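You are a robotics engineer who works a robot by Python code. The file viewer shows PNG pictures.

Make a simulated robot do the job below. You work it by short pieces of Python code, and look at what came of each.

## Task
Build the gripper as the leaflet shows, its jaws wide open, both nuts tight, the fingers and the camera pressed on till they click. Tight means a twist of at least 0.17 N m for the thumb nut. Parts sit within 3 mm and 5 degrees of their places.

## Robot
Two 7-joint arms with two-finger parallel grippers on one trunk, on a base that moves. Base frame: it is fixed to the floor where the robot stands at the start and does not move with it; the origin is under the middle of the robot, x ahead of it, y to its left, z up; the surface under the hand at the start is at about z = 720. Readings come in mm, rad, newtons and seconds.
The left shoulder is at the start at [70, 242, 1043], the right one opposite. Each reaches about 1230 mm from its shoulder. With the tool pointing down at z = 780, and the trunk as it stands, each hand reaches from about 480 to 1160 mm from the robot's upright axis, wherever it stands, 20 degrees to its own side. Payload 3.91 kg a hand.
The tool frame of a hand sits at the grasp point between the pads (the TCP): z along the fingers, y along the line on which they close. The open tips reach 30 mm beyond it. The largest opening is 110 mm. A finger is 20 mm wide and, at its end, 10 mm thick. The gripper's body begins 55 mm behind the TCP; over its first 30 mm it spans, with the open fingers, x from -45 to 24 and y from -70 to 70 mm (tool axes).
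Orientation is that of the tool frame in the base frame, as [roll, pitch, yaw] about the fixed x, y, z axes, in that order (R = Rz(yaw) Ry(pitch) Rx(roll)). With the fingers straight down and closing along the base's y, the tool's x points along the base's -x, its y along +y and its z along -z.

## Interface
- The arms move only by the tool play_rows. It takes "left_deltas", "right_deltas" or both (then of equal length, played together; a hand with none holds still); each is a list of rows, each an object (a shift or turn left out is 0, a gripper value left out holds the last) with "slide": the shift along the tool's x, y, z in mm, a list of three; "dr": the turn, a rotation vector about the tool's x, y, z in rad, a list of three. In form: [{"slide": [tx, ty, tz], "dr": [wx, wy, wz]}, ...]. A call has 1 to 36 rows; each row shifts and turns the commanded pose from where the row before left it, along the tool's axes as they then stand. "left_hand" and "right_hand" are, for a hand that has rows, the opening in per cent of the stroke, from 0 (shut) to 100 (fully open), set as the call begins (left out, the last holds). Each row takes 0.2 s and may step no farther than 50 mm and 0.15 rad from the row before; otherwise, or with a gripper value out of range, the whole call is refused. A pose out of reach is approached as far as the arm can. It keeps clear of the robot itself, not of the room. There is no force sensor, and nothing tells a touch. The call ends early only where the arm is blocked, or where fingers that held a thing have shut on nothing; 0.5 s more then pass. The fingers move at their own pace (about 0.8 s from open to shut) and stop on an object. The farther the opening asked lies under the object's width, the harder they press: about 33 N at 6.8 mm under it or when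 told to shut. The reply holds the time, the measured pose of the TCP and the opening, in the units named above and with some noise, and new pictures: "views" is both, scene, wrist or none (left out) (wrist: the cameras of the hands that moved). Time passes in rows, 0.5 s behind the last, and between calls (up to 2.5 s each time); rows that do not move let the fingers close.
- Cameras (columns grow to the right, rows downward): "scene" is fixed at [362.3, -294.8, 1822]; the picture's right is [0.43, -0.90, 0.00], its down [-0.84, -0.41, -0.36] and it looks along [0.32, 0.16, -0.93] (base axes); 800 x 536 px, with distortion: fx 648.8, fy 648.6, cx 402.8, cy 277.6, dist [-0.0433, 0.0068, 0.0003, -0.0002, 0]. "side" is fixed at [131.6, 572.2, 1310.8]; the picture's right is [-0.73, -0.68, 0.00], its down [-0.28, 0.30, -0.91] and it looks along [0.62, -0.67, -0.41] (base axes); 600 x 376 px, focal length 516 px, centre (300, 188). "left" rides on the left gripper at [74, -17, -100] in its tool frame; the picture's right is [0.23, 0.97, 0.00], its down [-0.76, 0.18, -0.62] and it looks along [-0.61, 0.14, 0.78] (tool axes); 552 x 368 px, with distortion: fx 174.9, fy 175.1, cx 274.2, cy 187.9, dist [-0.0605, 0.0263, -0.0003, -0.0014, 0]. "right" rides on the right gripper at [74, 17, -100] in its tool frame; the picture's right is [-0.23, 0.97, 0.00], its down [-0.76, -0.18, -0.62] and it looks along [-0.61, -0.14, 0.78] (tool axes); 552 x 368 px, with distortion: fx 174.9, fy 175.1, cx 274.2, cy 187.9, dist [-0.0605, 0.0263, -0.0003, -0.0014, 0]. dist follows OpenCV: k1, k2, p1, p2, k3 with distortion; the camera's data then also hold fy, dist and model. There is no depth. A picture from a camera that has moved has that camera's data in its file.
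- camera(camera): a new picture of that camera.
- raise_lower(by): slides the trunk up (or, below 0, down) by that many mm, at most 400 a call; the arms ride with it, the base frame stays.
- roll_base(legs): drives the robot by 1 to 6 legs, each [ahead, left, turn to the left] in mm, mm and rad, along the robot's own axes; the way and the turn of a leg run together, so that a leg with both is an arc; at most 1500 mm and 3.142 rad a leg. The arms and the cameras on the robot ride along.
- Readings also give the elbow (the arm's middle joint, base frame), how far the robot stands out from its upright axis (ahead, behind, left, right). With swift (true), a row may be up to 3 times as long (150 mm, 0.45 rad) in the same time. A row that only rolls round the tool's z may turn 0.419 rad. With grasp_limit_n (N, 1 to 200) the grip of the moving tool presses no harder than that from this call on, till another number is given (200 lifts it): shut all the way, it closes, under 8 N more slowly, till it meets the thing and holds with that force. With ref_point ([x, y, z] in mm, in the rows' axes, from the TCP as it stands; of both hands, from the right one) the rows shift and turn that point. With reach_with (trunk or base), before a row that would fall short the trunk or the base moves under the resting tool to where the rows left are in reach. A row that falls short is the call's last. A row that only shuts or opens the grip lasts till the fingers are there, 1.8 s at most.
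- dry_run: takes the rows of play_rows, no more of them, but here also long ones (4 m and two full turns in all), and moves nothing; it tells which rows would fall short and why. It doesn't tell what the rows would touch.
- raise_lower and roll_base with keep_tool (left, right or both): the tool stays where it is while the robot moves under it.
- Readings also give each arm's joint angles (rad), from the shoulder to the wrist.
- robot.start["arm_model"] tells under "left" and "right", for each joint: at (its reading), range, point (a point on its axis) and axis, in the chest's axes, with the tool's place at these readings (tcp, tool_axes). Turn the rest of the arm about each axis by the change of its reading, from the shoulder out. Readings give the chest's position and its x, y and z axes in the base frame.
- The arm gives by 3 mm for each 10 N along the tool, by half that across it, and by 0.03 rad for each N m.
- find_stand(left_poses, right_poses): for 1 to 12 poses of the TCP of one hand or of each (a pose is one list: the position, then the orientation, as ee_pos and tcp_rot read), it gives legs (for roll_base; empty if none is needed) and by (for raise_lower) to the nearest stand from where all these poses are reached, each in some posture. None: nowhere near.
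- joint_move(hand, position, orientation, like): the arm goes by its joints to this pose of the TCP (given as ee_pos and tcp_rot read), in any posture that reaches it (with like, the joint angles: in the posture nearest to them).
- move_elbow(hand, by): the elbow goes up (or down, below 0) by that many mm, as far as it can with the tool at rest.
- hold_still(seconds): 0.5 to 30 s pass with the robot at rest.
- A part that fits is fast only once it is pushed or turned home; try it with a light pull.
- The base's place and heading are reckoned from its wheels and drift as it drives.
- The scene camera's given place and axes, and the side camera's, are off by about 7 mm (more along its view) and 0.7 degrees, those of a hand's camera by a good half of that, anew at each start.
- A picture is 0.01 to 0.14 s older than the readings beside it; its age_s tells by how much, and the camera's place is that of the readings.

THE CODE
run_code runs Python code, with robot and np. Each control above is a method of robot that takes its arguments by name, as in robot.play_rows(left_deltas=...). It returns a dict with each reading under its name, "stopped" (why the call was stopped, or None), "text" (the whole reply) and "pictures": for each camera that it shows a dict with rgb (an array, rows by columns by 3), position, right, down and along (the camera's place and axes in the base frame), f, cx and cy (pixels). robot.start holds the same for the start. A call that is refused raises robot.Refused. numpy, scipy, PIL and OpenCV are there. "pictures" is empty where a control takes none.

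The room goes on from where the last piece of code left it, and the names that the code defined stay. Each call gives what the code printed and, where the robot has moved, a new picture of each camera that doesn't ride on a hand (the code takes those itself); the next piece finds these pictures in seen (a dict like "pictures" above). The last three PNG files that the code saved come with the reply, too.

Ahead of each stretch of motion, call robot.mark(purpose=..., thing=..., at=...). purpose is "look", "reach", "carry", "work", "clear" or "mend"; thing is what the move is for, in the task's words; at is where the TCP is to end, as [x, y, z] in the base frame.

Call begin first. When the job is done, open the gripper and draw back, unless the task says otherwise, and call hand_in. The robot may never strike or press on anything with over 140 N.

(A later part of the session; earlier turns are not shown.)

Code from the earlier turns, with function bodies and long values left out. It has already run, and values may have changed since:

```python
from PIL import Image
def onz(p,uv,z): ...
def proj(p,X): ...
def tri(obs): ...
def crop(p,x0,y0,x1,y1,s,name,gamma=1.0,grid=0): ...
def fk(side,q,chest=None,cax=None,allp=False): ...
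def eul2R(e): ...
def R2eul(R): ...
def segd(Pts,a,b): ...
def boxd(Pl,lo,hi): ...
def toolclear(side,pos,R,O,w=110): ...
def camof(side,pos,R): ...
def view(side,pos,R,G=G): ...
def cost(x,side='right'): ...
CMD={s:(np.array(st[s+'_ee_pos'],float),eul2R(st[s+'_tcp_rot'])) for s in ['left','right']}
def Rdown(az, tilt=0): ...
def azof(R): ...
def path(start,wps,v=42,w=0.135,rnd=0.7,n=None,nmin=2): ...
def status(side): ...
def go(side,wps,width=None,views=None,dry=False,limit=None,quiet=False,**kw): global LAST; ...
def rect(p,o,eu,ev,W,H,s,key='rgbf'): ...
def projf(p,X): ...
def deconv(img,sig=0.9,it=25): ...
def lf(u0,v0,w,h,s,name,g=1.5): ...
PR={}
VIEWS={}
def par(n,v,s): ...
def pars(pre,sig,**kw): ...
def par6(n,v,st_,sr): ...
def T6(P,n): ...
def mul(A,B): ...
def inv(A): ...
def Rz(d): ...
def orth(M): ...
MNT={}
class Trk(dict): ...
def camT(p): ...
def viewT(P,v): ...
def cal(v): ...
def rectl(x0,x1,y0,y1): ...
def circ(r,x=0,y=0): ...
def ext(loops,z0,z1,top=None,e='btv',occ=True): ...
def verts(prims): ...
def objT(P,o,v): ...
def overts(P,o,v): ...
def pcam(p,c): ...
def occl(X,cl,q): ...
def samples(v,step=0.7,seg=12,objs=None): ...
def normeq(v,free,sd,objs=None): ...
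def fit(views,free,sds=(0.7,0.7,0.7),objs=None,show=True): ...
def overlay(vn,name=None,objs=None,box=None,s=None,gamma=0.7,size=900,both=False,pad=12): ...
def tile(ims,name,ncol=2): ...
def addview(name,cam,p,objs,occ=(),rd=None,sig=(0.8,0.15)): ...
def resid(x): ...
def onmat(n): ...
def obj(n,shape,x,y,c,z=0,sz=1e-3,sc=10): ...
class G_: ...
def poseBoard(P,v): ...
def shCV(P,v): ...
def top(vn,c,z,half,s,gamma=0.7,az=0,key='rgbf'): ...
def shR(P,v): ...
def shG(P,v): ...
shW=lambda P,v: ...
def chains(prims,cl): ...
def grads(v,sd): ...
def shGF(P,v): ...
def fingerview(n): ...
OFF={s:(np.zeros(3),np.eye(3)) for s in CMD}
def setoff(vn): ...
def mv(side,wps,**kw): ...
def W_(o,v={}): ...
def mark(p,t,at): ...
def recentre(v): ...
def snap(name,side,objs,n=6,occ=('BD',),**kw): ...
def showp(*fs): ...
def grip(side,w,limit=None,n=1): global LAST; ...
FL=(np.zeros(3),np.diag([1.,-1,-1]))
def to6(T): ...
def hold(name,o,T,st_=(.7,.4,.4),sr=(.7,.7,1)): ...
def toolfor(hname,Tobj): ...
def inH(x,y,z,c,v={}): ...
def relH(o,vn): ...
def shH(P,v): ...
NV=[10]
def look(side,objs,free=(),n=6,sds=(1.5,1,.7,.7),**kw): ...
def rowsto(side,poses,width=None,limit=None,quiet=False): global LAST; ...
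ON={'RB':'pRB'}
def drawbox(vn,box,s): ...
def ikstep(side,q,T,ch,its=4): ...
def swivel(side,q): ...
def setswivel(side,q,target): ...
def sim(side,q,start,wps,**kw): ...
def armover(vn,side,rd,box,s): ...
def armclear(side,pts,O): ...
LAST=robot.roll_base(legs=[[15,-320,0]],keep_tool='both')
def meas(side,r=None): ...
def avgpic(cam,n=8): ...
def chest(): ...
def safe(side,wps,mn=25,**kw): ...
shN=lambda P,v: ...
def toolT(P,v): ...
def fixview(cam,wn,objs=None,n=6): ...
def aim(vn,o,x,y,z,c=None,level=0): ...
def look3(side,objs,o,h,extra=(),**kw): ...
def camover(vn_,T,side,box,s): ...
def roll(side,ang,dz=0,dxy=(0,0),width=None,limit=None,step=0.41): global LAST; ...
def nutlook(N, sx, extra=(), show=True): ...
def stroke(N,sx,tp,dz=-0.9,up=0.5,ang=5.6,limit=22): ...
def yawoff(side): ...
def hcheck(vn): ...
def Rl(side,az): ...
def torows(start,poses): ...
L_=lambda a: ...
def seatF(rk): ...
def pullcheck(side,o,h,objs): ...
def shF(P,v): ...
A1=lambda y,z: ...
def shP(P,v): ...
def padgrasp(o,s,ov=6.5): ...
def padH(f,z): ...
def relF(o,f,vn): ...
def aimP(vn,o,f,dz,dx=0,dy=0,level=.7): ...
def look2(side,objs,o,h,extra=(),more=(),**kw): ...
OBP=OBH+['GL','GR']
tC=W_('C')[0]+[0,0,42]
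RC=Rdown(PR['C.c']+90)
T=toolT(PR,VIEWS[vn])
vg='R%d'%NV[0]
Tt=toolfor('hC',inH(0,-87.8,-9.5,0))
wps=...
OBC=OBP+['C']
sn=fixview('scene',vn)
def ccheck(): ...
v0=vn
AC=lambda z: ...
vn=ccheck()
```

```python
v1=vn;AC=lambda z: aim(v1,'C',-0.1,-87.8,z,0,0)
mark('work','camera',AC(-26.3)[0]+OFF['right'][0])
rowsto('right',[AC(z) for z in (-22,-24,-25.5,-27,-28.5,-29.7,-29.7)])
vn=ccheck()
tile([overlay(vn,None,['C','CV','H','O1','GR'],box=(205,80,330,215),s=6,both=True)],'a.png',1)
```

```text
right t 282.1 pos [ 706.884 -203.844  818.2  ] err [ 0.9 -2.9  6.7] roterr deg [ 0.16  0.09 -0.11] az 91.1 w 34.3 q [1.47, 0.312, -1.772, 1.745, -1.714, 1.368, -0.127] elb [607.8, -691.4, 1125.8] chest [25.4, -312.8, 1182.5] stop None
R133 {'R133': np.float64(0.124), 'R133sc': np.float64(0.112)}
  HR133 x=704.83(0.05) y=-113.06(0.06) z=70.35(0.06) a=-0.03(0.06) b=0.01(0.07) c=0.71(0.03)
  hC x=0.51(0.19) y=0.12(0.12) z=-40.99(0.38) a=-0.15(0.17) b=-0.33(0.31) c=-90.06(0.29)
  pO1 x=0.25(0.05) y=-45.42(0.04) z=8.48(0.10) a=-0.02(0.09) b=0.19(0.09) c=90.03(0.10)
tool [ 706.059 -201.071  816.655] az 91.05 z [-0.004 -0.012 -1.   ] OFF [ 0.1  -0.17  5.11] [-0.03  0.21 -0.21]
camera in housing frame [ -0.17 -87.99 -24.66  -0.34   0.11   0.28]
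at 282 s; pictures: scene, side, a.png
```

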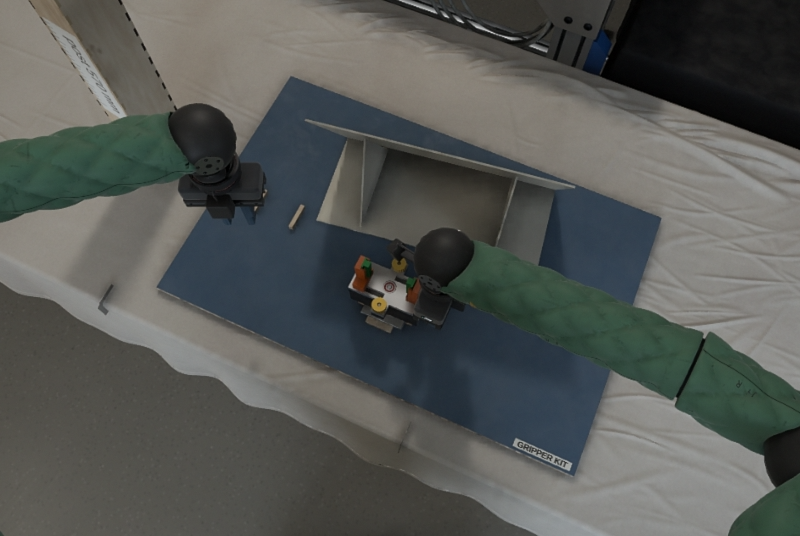

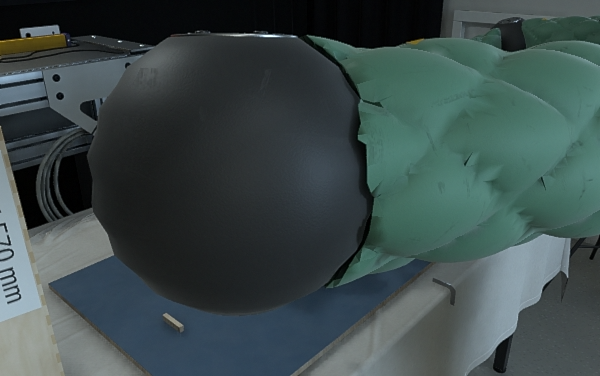

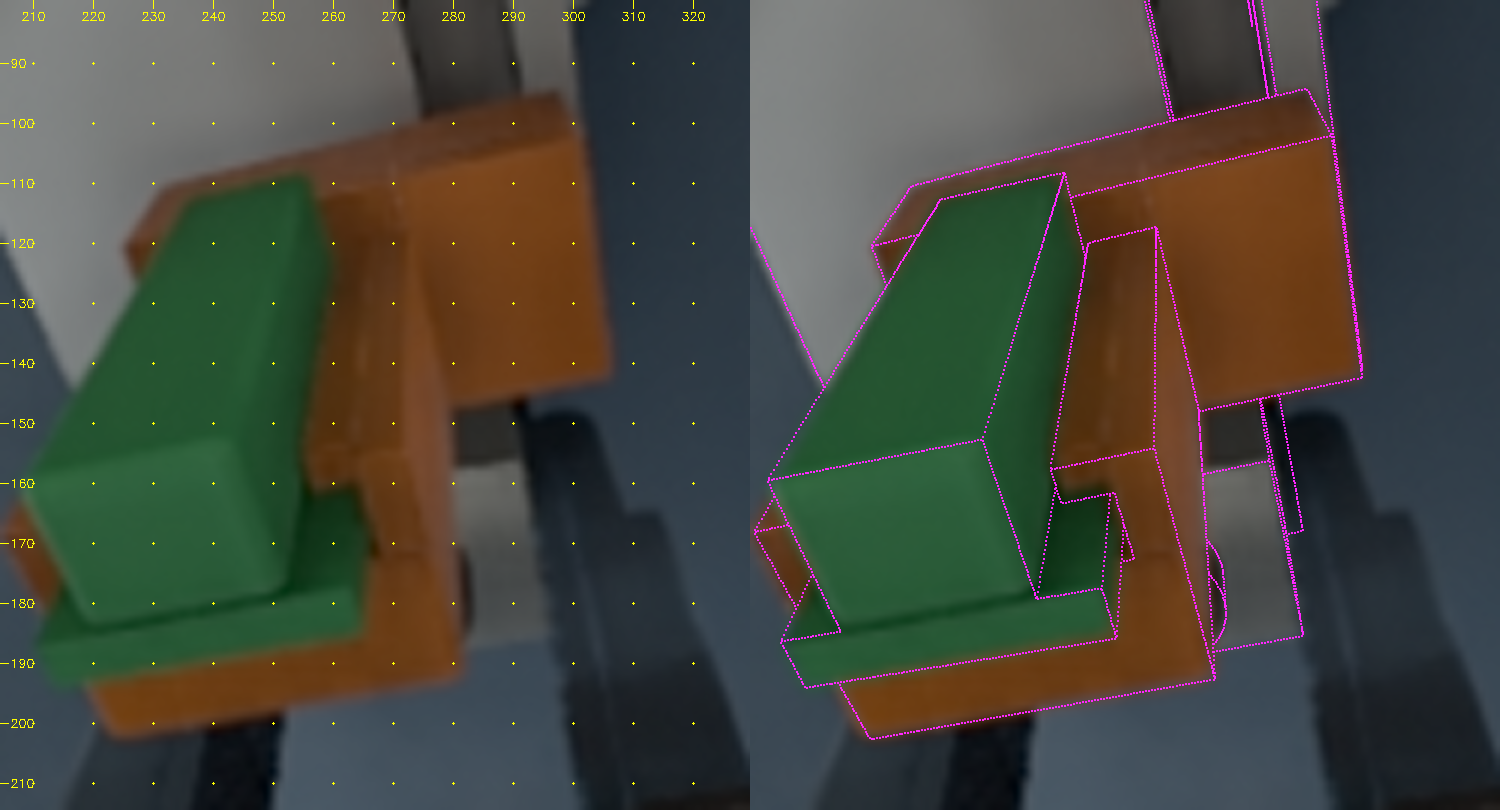

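```python
rowsto('right',[AC(z) for z in (-30.7,-31.7,-31.7)])
vn=ccheck()
print('tool in housing',to6(mul(inv(W_('H',VIEWS[vn])),mul(toolT(PR,VIEWS[vn]),FL))),to6(mul(inv(W_('H',VIEWS['R133'])),mul(toolT(PR,VIEWS['R133']),FL))))
tile([overlay(vn,None,['C','CV','H','O1','GR'],box=(205,80,330,215),s=6,both=True)],'a.png',1)
```

```text
right t 282.8 pos [ 706.885 -203.944  818.2  ] err [ 0.9 -3.   9. ] roterr deg [0.16 0.09 0.03] az 91.1 w 34.3 q [1.47, 0.312, -1.772, 1.745, -1.714, 1.368, -0.127] elb [607.8, -691.4, 1125.8] chest [25.1, -312.8, 1182.5] stop None
R134 {'R134': np.float64(0.125), 'R134sc': np.float64(0.112)}
  HR134 x=704.84(0.05) y=-113.07(0.06) z=70.37(0.07) a=-0.03(0.06) b=-0.00(0.07) c=0.73(0.03)
  hC x=0.51(0.19) y=0.12(0.12) z=-40.99(0.37) a=-0.14(0.17) b=-0.32(0.31) c=-90.08(0.29)
  pO1 x=0.26(0.05) y=-45.41(0.04) z=8.51(0.10) a=-0.02(0.09) b=0.18(0.09) c=90.01(0.10)
tool [ 706.066 -201.077  816.623] az 91.07 z [-0.004 -0.012 -1.   ] OFF [ 0.11 -0.1   7.47] [-0.02  0.19 -0.04]
camera in housing frame [ -0.2  -87.99 -24.72  -0.34   0.11   0.27]
tool in housing [  0.107 -88.022  16.279  -0.664   0.25   90.345] [  0.135 -88.024  16.333  -0.675   0.252  90.342]
at 283 s; pictures: scene, side, a.png
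```

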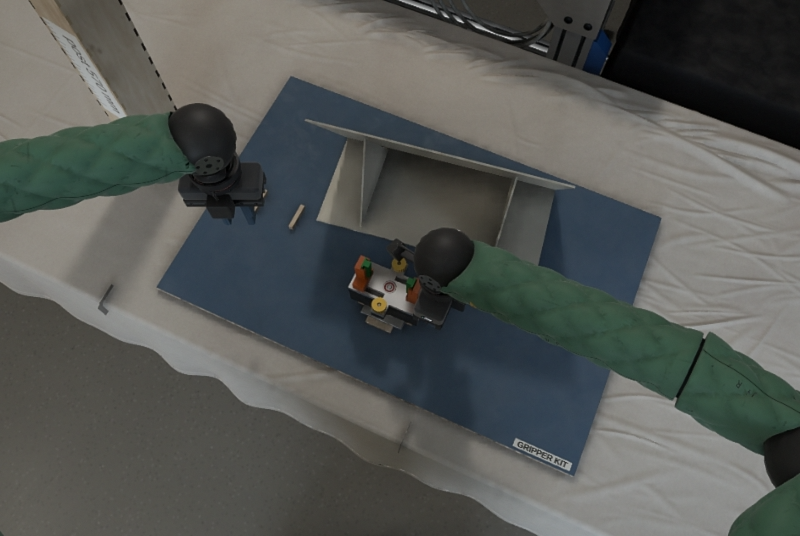

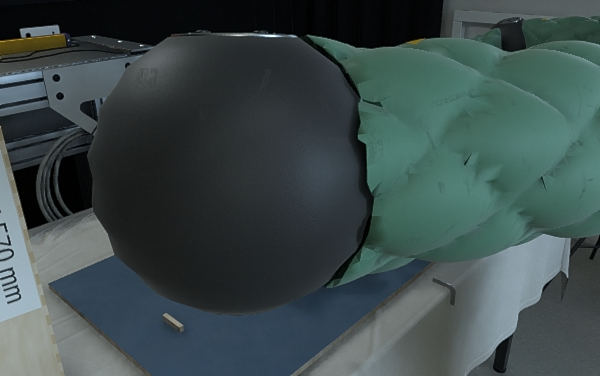

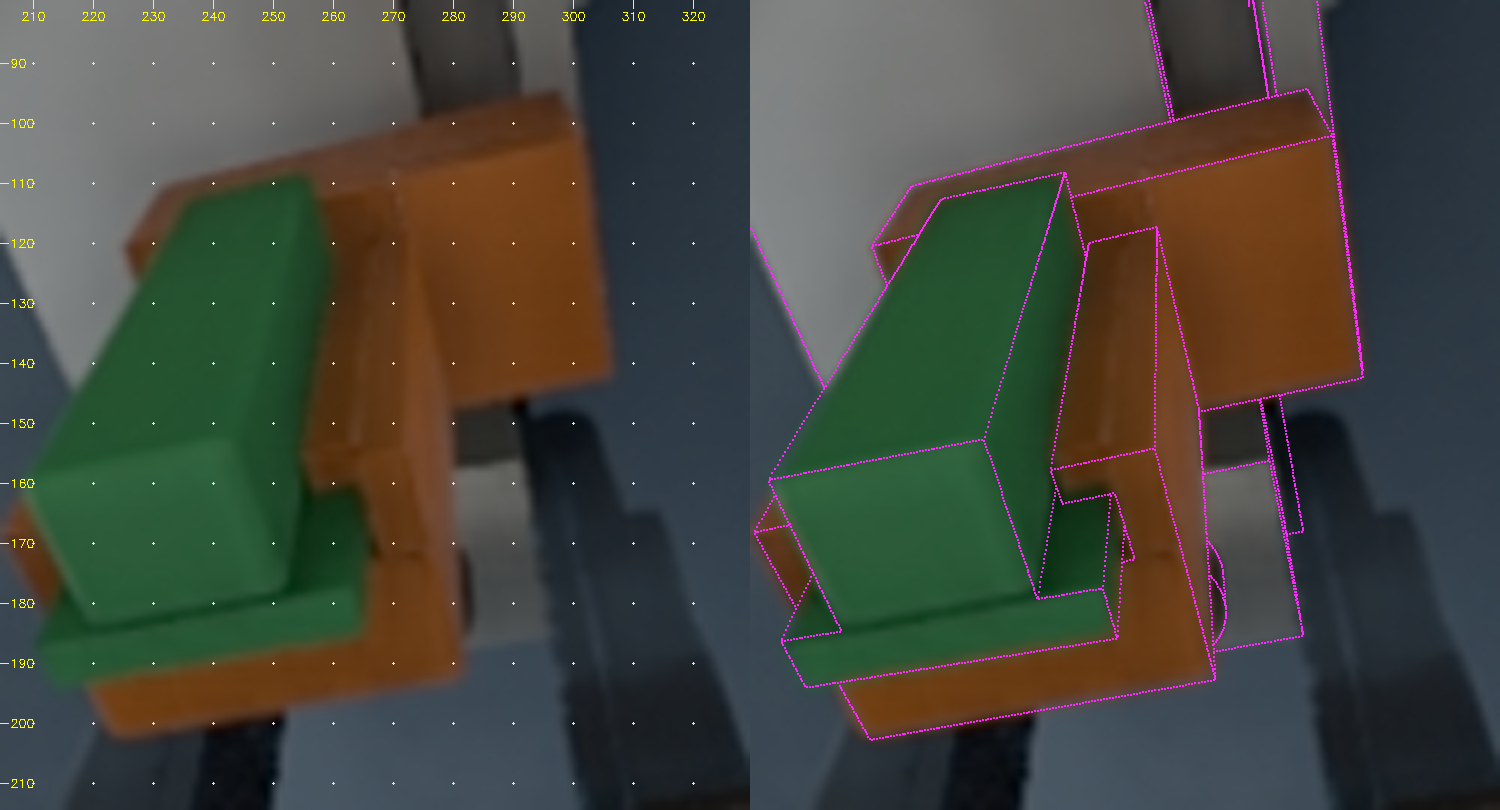

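```python
p,R=CMD['right'];zf=816.63-0.35
CC=lambda d:(np.array([p[0],p[1]-.1,zf+d]),R)
mark('work','camera',CC(0)[0])
rowsto('right',[CC(d) for d in (-4,-1,.8,1.8,2.5)])
vn=ccheck()
print('tool in housing',to6(mul(inv(W_('H',VIEWS[vn])),mul(toolT(PR,VIEWS[vn]),FL))))
```

```text
right t 283.9 pos [ 706.984 -203.743  818.3  ] err [ 1.  -2.7 -0.5] roterr deg [0.16 0.09 0.03] az 91.1 w 34.3 q [1.471, 0.314, -1.77, 1.751, -1.714, 1.37, -0.126] elb [607.8, -691.3, 1123.4] chest [27.3, -312.6, 1181.2] stop None
R135 {'R135': np.float64(0.123), 'R135sc': np.float64(0.112)}
  HR135 x=704.89(0.05) y=-113.01(0.06) z=70.36(0.07) a=-0.07(0.06) b=0.03(0.07) c=0.77(0.03)
  hC x=0.50(0.19) y=0.13(0.12) z=-40.96(0.38) a=-0.15(0.17) b=-0.39(0.31) c=-90.06(0.29)
  pO1 x=0.23(0.05) y=-45.42(0.04) z=8.47(0.10) a=-0.01(0.09) b=0.22(0.09) c=90.01(0.10)
tool [ 706.207 -200.999  816.702] az 91.13 z [-0.005 -0.013 -1.   ] OFF [ 0.25  0.07 -2.08] [-0.07  0.22  0.01]
camera in housing frame [ -0.18 -88.   -24.66  -0.29   0.1    0.29]
tool in housing [  0.123 -88.021  16.306  -0.676   0.246  90.354]
at 284 s; pictures: scene, side
```

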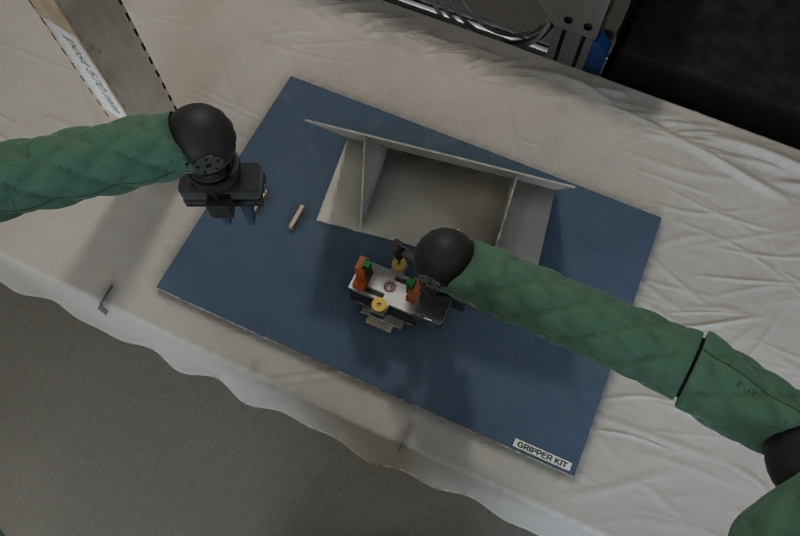

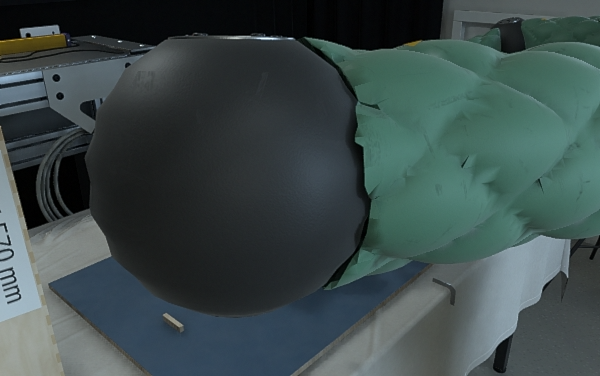

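```python
rowsto('right',[CC(3.5)])
vn=ccheck()
print('tool in housing',to6(mul(inv(W_('H',VIEWS[vn])),mul(toolT(PR,VIEWS[vn]),FL))))
```

```text
right t 284.2 pos [ 706.984 -203.743  818.4  ] err [ 1.  -2.7 -1.4] roterr deg [0.16 0.09 0.03] az 91.1 w 34.3 q [1.471, 0.314, -1.77, 1.751, -1.716, 1.368, -0.126] elb [607.8, -691.3, 1123.4] chest [27.6, -312.4, 1181.3] stop None
R136 {'R136': np.float64(0.123), 'R136sc': np.float64(0.112)}
  HR136 x=704.91(0.05) y=-112.99(0.06) z=70.35(0.06) a=-0.06(0.06) b=0.04(0.07) c=0.80(0.03)
  hC x=0.50(0.19) y=0.12(0.12) z=-40.95(0.37) a=-0.14(0.17) b=-0.39(0.31) c=-90.07(0.29)
  pO1 x=0.23(0.05) y=-45.42(0.04) z=8.45(0.10) a=-0.00(0.09) b=0.20(0.09) c=90.02(0.10)
tool [ 706.27  -200.987  816.698] az 91.15 z [-0.005 -0.013 -1.   ] OFF [ 0.31  0.09 -3.08] [-0.07  0.22  0.03]
camera in housing frame [ -0.16 -88.01 -24.62  -0.29   0.09   0.28]
tool in housing [  0.126 -88.021  16.334  -0.687   0.233  90.348]
at 284 s; pictures: scene, side
```

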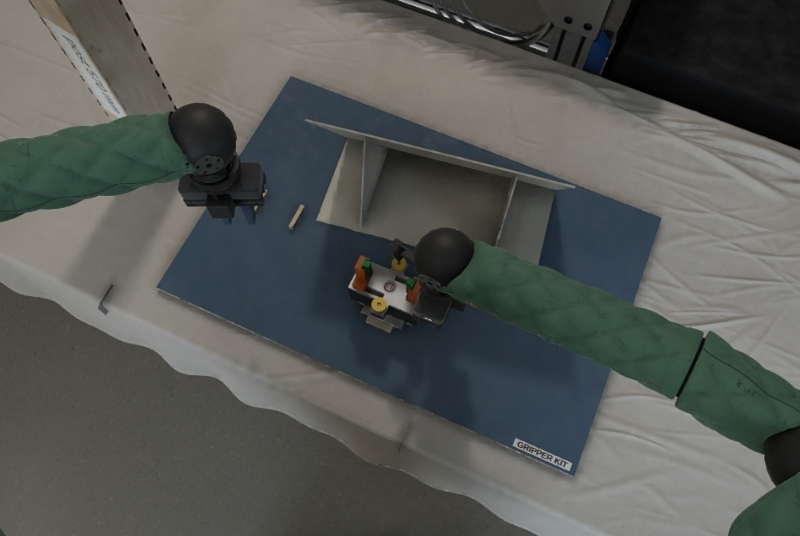

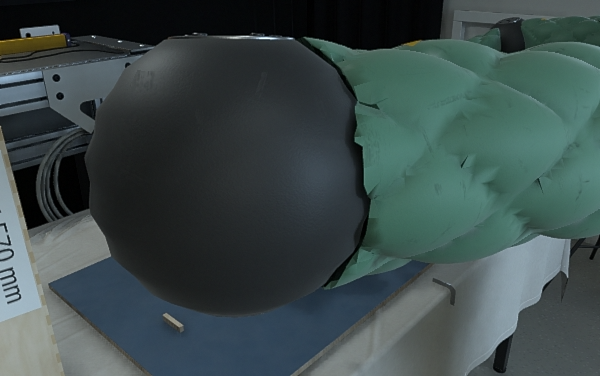

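```python
pk=np.array([706,-300,850.])
mark('clear','camera',pk)
rowsto('right',[CC(1),CC(-.5)])
grip('right',54)
par6('pC',[-.1,-87.9,-25.2,0,0,0.2],[1,1,1.5],2);ON['C']='pC'
va=look('right',OBC,['pC'],on=ON,n=10)
T=toolT(PR,VIEWS[va])
wps=[(T[0]+[0,-14,12],T[1],20),(T[0]+[0,-45,26],Rdown(85)),(pk,Rdown(10))]
safe('right',wps)
mv('right',wps)
vn=look('right',OBC,['pC'],on=ON,n=12,sds=(2,1.5,1,.7,.7));sn=fixview('scene',vn)
fit([vn,sn,va],[vn,va,'H','pC','pO1','pO2','pGL','pGR'],sds=(1.5,1,.7,.7))
crop(VIEWS[vn]['p'],0,0,552,368,2,'c.png',.7)
overlay(vn,'a.png',['C','CV','H','O1','O2','GR','GL','N1','N2'],s=5,both=True);overlay(sn,'b.png',['C','CV','H','O1','O2','GR','GL','N1','N2'],s=6,both=True);
```

```text
right t 284.8 pos [ 706.984 -203.843  818.2  ] err [ 1.  -2.8  2.4] roterr deg [0.16 0.09 0.03] az 91.1 w 34.3 q [1.47, 0.314, -1.77, 1.751, -1.716, 1.368, -0.126] elb [607.8, -691.3, 1123.4] chest [27.3, -312.5, 1181.6] stop None
right t 285.6 pos [ 705.977 -202.047  817.3  ] err [ 0.  -1.   1.5] roterr deg [0.16 0.2  0.15] az 91.3 w 54.5 q [1.47, 0.312, -1.772, 1.749, -1.716, 1.368, -0.126] elb [607.4, -688.9, 1121.0] chest [27.5, -312.1, 1181.4] stop None
R137 rms 0.134 tool [ 706.076 -200.42   815.298] az 91.06 z [-0.003 -0.01  -1.   ] OFF [ 0.12  0.65 -0.48] [ 0.09  0.12 -0.05]
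  pC x=0.12(0.37) y=-88.27(0.78) z=-25.74(0.75) a=-0.14(0.67) b=-0.32(0.66) c=-0.03(0.60)
13 rows, clear [533. 113. 484.  82.] margins [1.47 0.72 0.79 0.63 1.13 0.58 1.78] q7 end 1.22
right t 288.8 pos [ 706.759 -301.345  850.   ] err [ 0.9 -0.7 -0.5] roterr deg [ 0.02 -0.01  0.02] az 10.1 w 54.5 q [1.459, 0.508, -1.7, 1.883, -1.733, 1.424, 1.22] elb [572.0, -787.6, 1124.0] chest [26.6, -313.5, 1183.5] stop None
R138 rms 0.111 tool [ 706.223 -301.226  850.396] az 9.97 z [ 0.004 -0.    -1.   ] OFF [ 0.34 -0.57 -0.09] [ 0.09 -0.08 -0.08]
  pC x=-0.22(0.16) y=-87.53(0.21) z=-25.53(0.29) a=0.03(0.21) b=0.05(0.19) c=0.19(0.22)
rms {'R138': 0.103, 'R138sc': 0.11, 'R137': 0.124} last step 0.06 pGR.c
  R138 x=2.13(0.08) y=1.57(0.08) z=0.32(0.03) a=0.00(0.02) b=-0.02(0.02) c=0.04(0.02) w=54.50(1.00)
  R137 x=1.43(0.05) y=3.46(0.05) z=-0.31(0.03) a=-0.10(0.02) b=0.10(0.02) c=-0.04(0.02) w=54.50(1.00)
  H x=704.90(0.04) y=-112.99(0.05) z=70.42(0.05) a=-0.00(0.00) b=0.00(0.00) c=0.78(0.02)
  pC x=-0.16(0.09) y=-87.90(0.10) z=-24.80(0.08) a=-0.01(0.18) b=0.05(0.17) c=-0.00(0.19)
  pO1 x=0.31(0.04) y=-45.38(0.04) z=8.74(0.03) a=-0.17(0.05) b=0.11(0.05) c=90.06(0.08)
  pO2 x=-0.09(0.09) y=44.72(0.14) z=8.79(0.09) a=-0.10(0.15) b=0.02(0.14) c=-89.85(0.22)
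  pGL x=-0.26(0.24) y=44.65(0.43) z=26.72(0.18) a=-0.57(0.55) b=-0.15(0.43) c=-89.66(0.86)
  pGR x=0.47(0.09) y=-44.50(0.09) z=27.09(0.04) a=-0.55(0.11) b=-0.18(0.11) c=87.82(0.22)
at 289 s; pictures: scene, side, c.png, b.png
```

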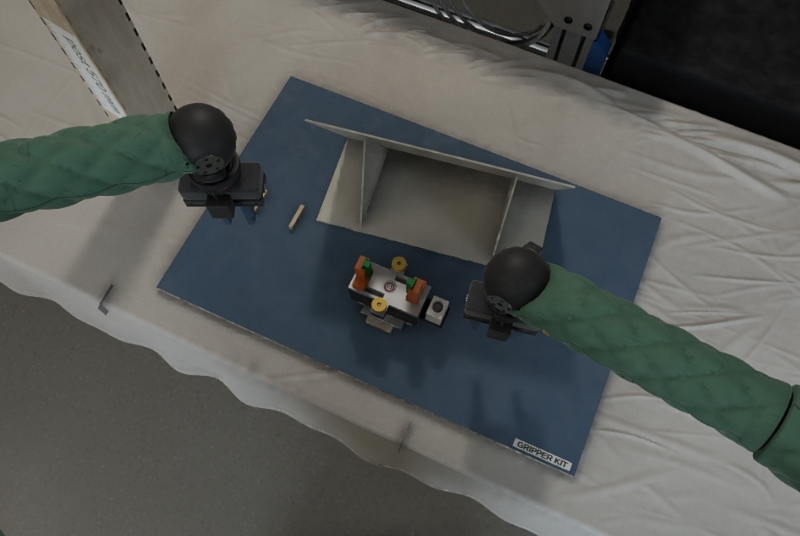

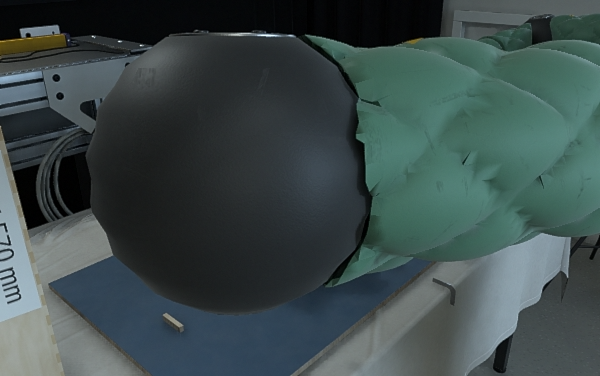

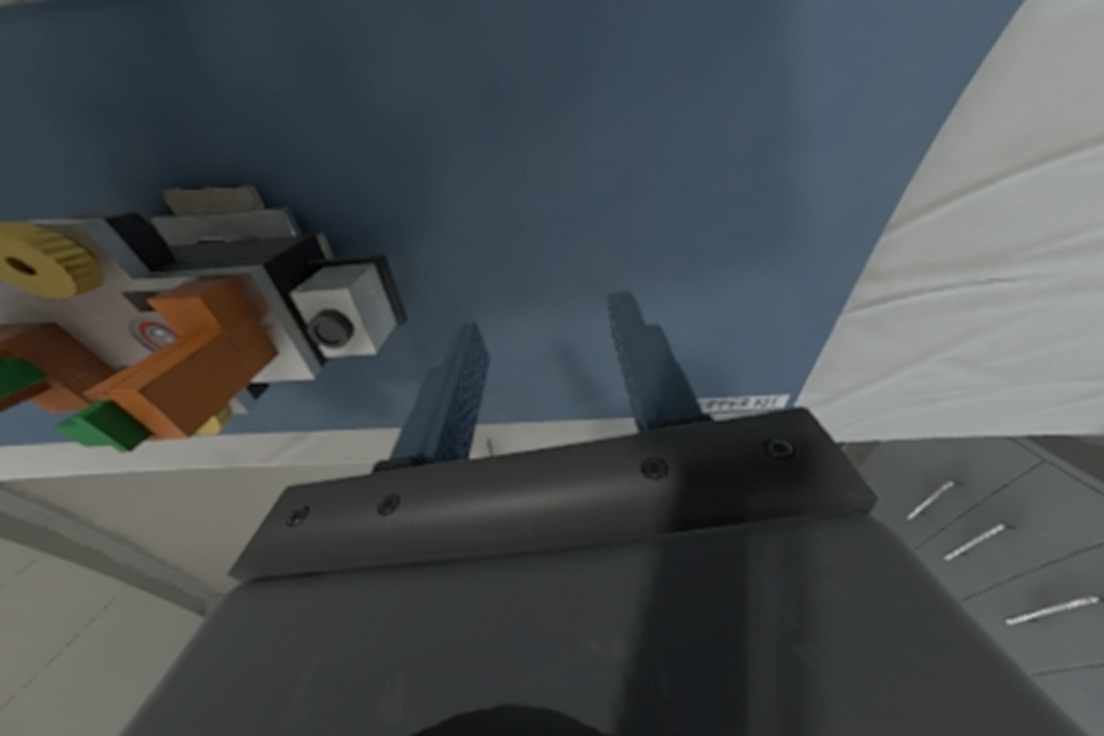

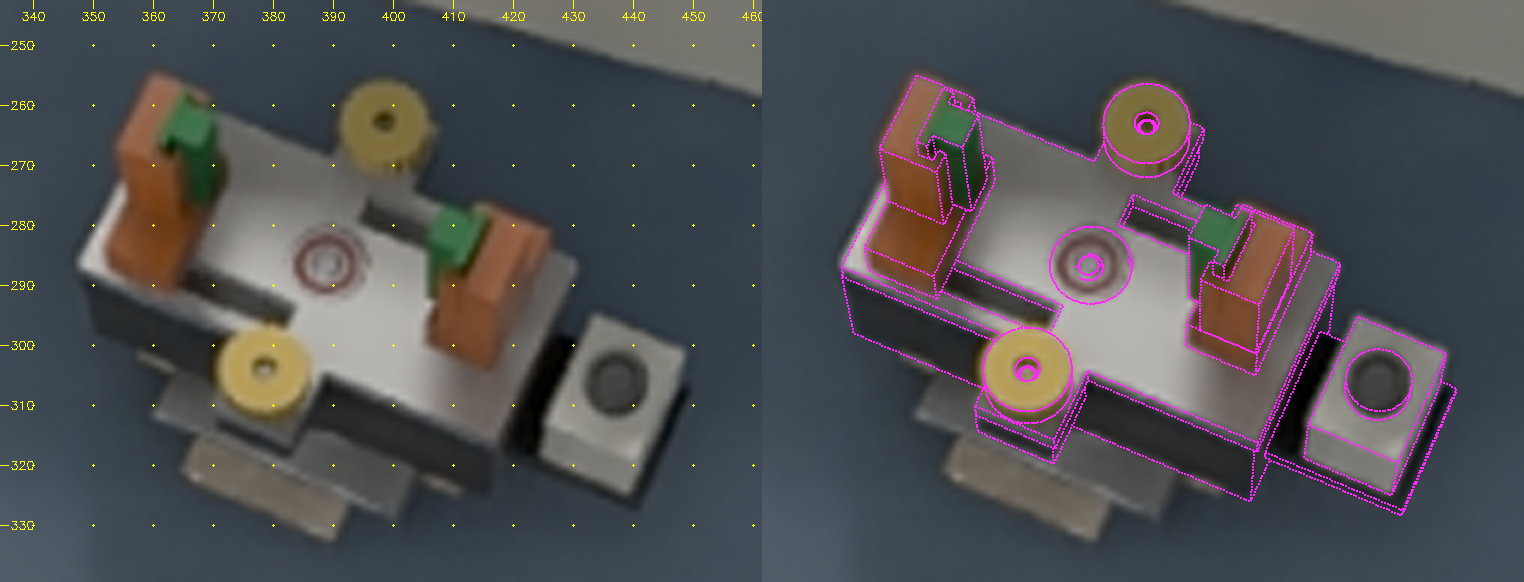

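```python
sv=dict(PR)
par('h.kz',-26,1.5);fit([vn,sn],[vn,'pC','h.kz','pN1','pN2','pCV'],sds=(1,.7,.7,.7))
overlay(vn,'a.png',['C','H'],box=(135,115,215,190),s=10,both=True)
PR.update(sv)
B=W_('BD');best=[]
for n,v in VIEWS.items():
    if v['cam'] in MNT:
        c=B[1].T@(cal(n)['position']-B[0])
        if cal(n)['position'][0]>950 and cal(n)['position'][2]>950: best.append((n,c.round()))
print(best)
n='R2';im=rect(cal(n),B[0],B[1][:,0],B[1][:,1],420,300,4,'rgbf');Image.fromarray((255*(np.clip(im,0,255)/255)**.7).astype(np.uint8)).save('b.png')
```

```text
rms {'R138': 0.102, 'R138sc': 0.11} last step 0.00 pC.c
  R138 x=2.14(0.06) y=1.54(0.07) z=0.32(0.02) a=0.01(0.01) b=-0.01(0.02) c=0.03(0.02) w=54.50(1.00)
  pC x=-0.13(0.10) y=-87.95(0.11) z=-24.73(0.12) a=0.01(0.19) b=0.13(0.18) c=0.02(0.21)
  h.kz kz=-26.81(0.34)
  pN1 x=-39.84(0.12) y=0.10(0.12) z=7.82(0.18) a=-0.00(0.00) b=0.00(0.00) c=-0.00(0.00)
  pN2 x=40.00(0.05) y=-0.00(0.12) z=7.65(0.09) a=0.00(0.00) b=0.00(0.00) c=-0.00(0.00)
  pCV x=0.23(0.04) y=-0.71(0.10) z=-0.08(0.08) a=0.00(0.00) b=0.00(0.00) c=179.95(0.06)
[('R2', array([  90.,   32., -227.])), ('R2f', array([  90.,   32., -227.]))]
at 289 s; pictures: a.png, b.png
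```

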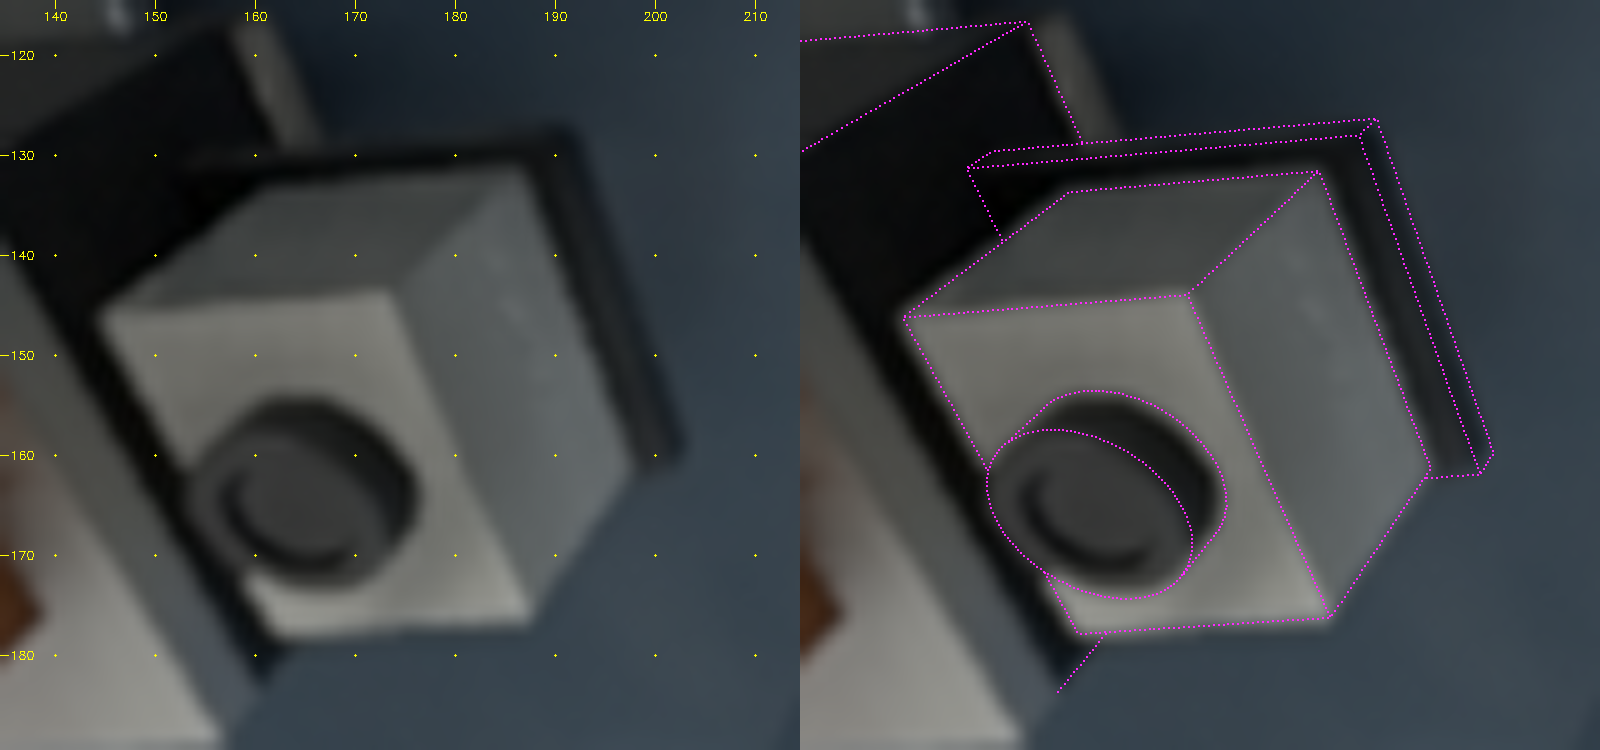

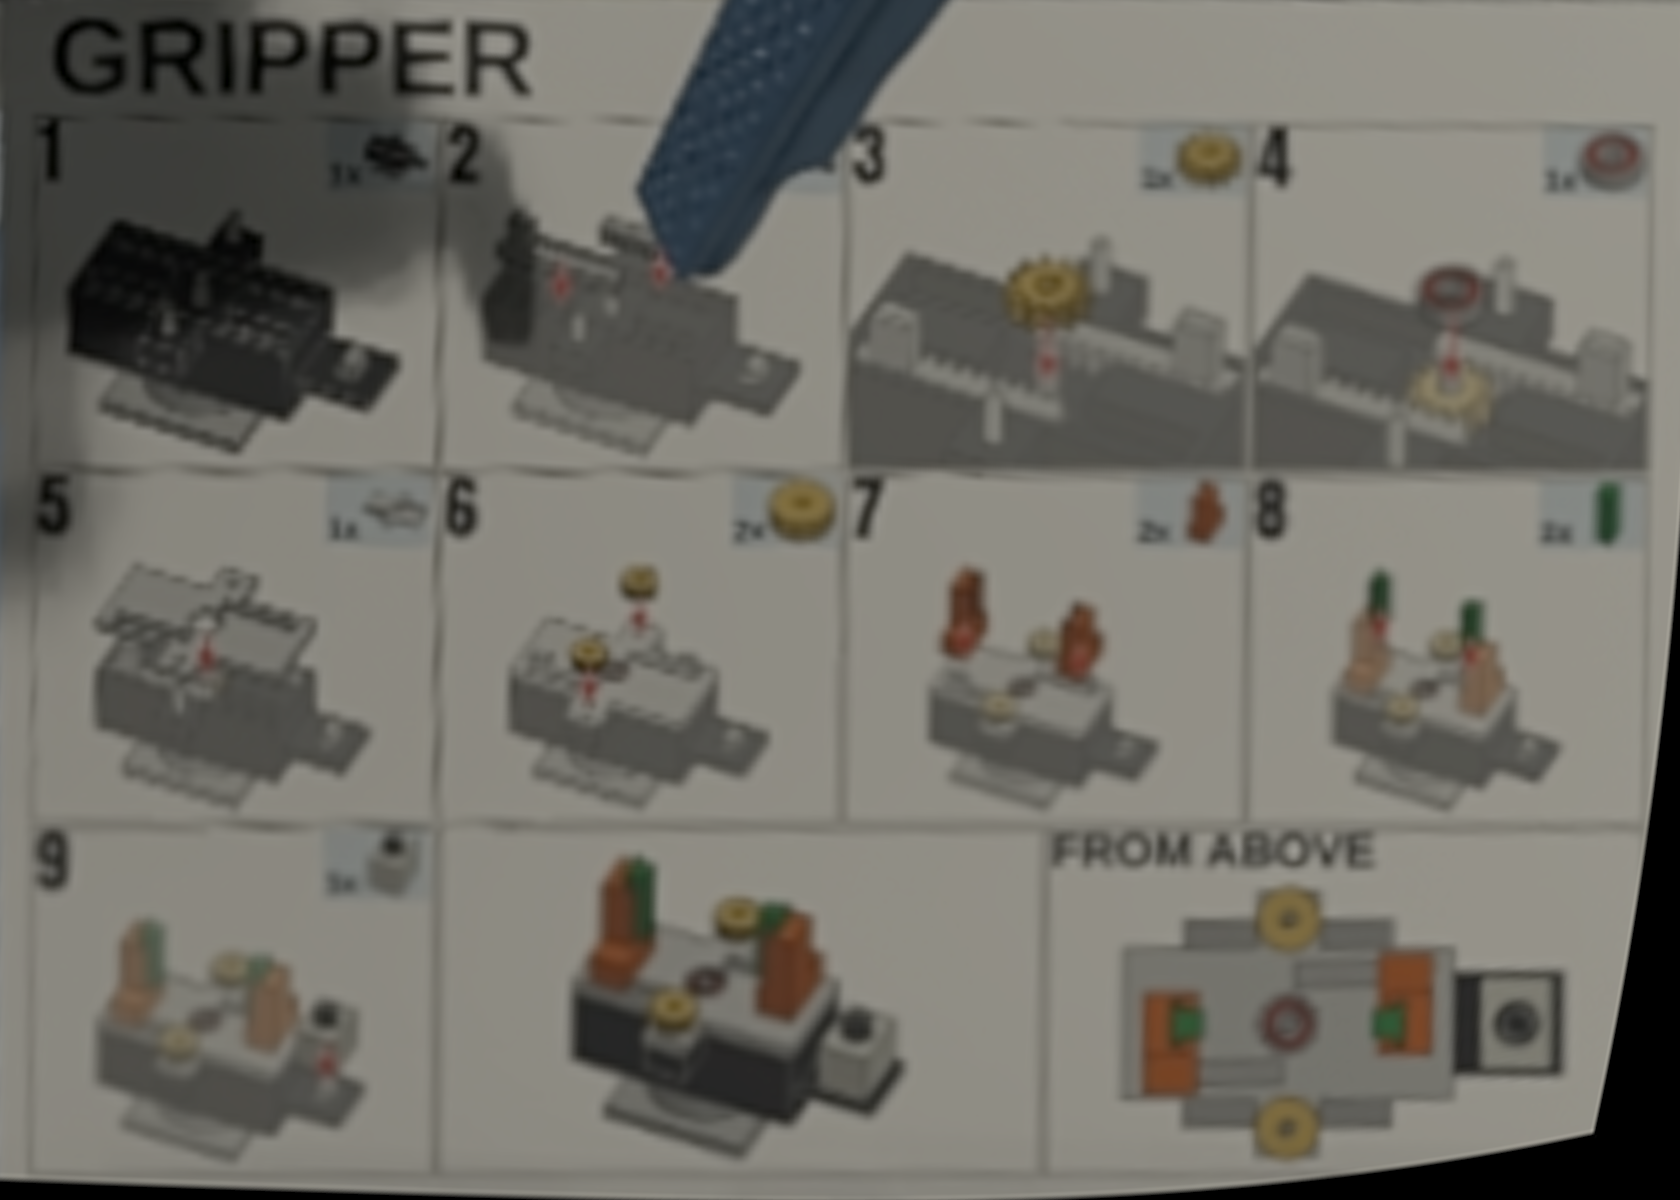

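```python
snap('R138b','right',OBC,n=30,on=ON);fit(['R138b'],['R138b'],sds=(1.5,1,.7,.7),show=False)
ims=[]
for n,sg in (('R129',1),(vg,1),('R138b',-1)):
    T=W_('C',VIEWS[n]);o=T[0]+T[1]@[-20,sg*PR['c.b'],34]
    im=rect(cal(n),o,T[1][:,0],-T[1][:,2],40,38,12,'rgbf').astype(float).mean(2)
    pr=im[:,60:420].mean(1);z=34-np.arange(len(pr))/12;k=(z>4)&(z<25);res=pr[k]-np.polyval(np.polyfit(z[k],pr[k],2),z[k]);print(n,'seam at',z[k][res.argmax()].round(1),res.max().round(2))
    c=im[100:380,60:420];ims.append(np.repeat(np.clip((im-c.mean())/c.std()*45+128,0,255).astype(np.uint8)[...,None],3,2))
tile(ims,'a.png',3)
sv=dict(PR)
for k in ('h.kz','h.th'): par(k,PR[k],1.5)
PR['H.z']=70.9
for vs in (['R123'],['R126'],['R128']):
    fit(vs,vs,objs=['CV','N1','N2','H'],show=False)
fit(['R123','R126','R128'],['R123','R126','R128','h.kz','h.th'],objs=['CV','N1','N2','H']);print('tab top',PR['h.kz']+PR['h.th'])
PR.update(sv)
```

```text
R129 seam at 4.1 1.58
R130 seam at 4.1 1.39
R138b seam at 10.6 1.7
rms {'R123': 0.097, 'R126': 0.101, 'R128': 0.099} last step 0.49 h.kz
  R123 x=1.90(0.26) y=1.10(0.24) z=1.36(0.21) a=0.02(0.10) b=-0.17(0.10) c=0.09(0.07) w=11.10(1.00)
  R126 x=3.60(0.15) y=1.17(0.14) z=0.70(0.15) a=0.07(0.08) b=-0.11(0.08) c=0.06(0.05) w=11.10(1.00)
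  R128 x=1.00(0.20) y=1.08(0.19) z=-0.06(0.18) a=0.06(0.09) b=-0.05(0.09) c=0.01(0.06) w=26.30(1.00)
  h.kz kz=-28.43(0.41)
  h.th th=13.17(0.67)
tab top -15.261113887095288
at 289 s; pictures: a.png
```

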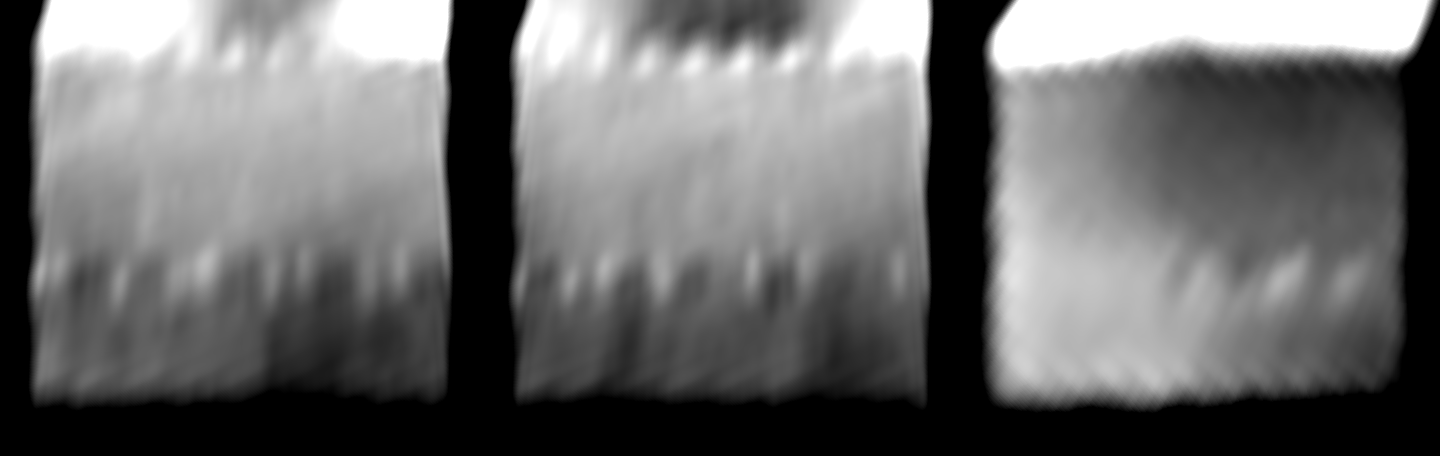

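```python
pk=np.array([680,-410,945.]);wps=[(pk,CMD['right'][1])]
safe('right',wps)
mark('clear','gripper',pk)
poses=path(CMD['right'],wps);rows=torows(CMD['right'],poses)
LAST=robot.play_rows(right_deltas=rows,left_deltas=[{}]*len(rows),right_hand=100,left_hand=100);CMD['right']=poses[-1];status('right');status('left')
snap('Sfin','scene',OBC+['W1','W2'],n=16,on=ON)
fit(['Sfin'],['H'],show=False);fit(['Sfin'],['H','pC','pO1','pO2','pGL','pGR'])
crop(VIEWS['Sfin']['p'],335,240,465,345,9,'a.png',.7)
tile([crop(VIEWS[n]['p'],100,40,700,500,1.5,None,.8) for n in ('S0','Sfin')],'b.png')
```

```text
5 rows, clear [639. 140. 621.  85.] margins [1.41 0.93 0.87 0.46 1.14 0.51 1.79] q7 end 1.15
right t 290.4 pos [ 680.185 -412.548  946.1  ] err [ 0.2 -2.5  1.1] roterr deg [-0.04  0.04  0.02] az 10.1 w 109.9 q [1.562, 0.735, -1.648, 2.054, -1.623, 1.501, 1.15] elb [512.6, -893.6, 1176.9] chest [26.6, -312.7, 1182.9] stop None
left t 290.4 pos [670.021 125.117 951.6  ] err [ 0.6  0.  -4.8] roterr deg [-0.28 -0.1  -0.23] az 25.2 w 109.9 q [1.906, 1.255, -2.03, 2.044, 1.59, -1.393, -1.941] elb [282.0, 431.4, 1232.3] chest [26.6, -312.7, 1182.9] stop None
rms {'Sfin': 0.106} last step 0.03 pGR.c
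  H x=704.77(0.41) y=-113.07(0.24) z=71.66(1.22) a=-0.00(0.00) b=-0.00(0.00) c=0.74(0.09)
  pC x=0.06(0.48) y=-87.76(0.30) z=-24.69(1.32) a=0.36(0.48) b=-0.61(0.53) c=0.16(0.50)
  pO1 x=0.21(0.20) y=-45.22(0.19) z=8.51(0.20) a=0.05(0.17) b=0.05(0.19) c=89.97(0.35)
  pO2 x=-0.16(0.19) y=44.66(0.18) z=8.50(0.20) a=-0.03(0.16) b=-0.00(0.18) c=-89.58(0.26)
  pGL x=-0.13(0.44) y=44.77(0.49) z=26.18(1.26) a=-0.35(0.66) b=-0.47(0.66) c=-89.53(0.91)
  pGR x=0.32(0.40) y=-44.38(0.36) z=26.71(1.19) a=0.12(0.55) b=-0.40(0.60) c=89.50(0.93)
at 290 s; pictures: scene, side, a.png, b.png
```

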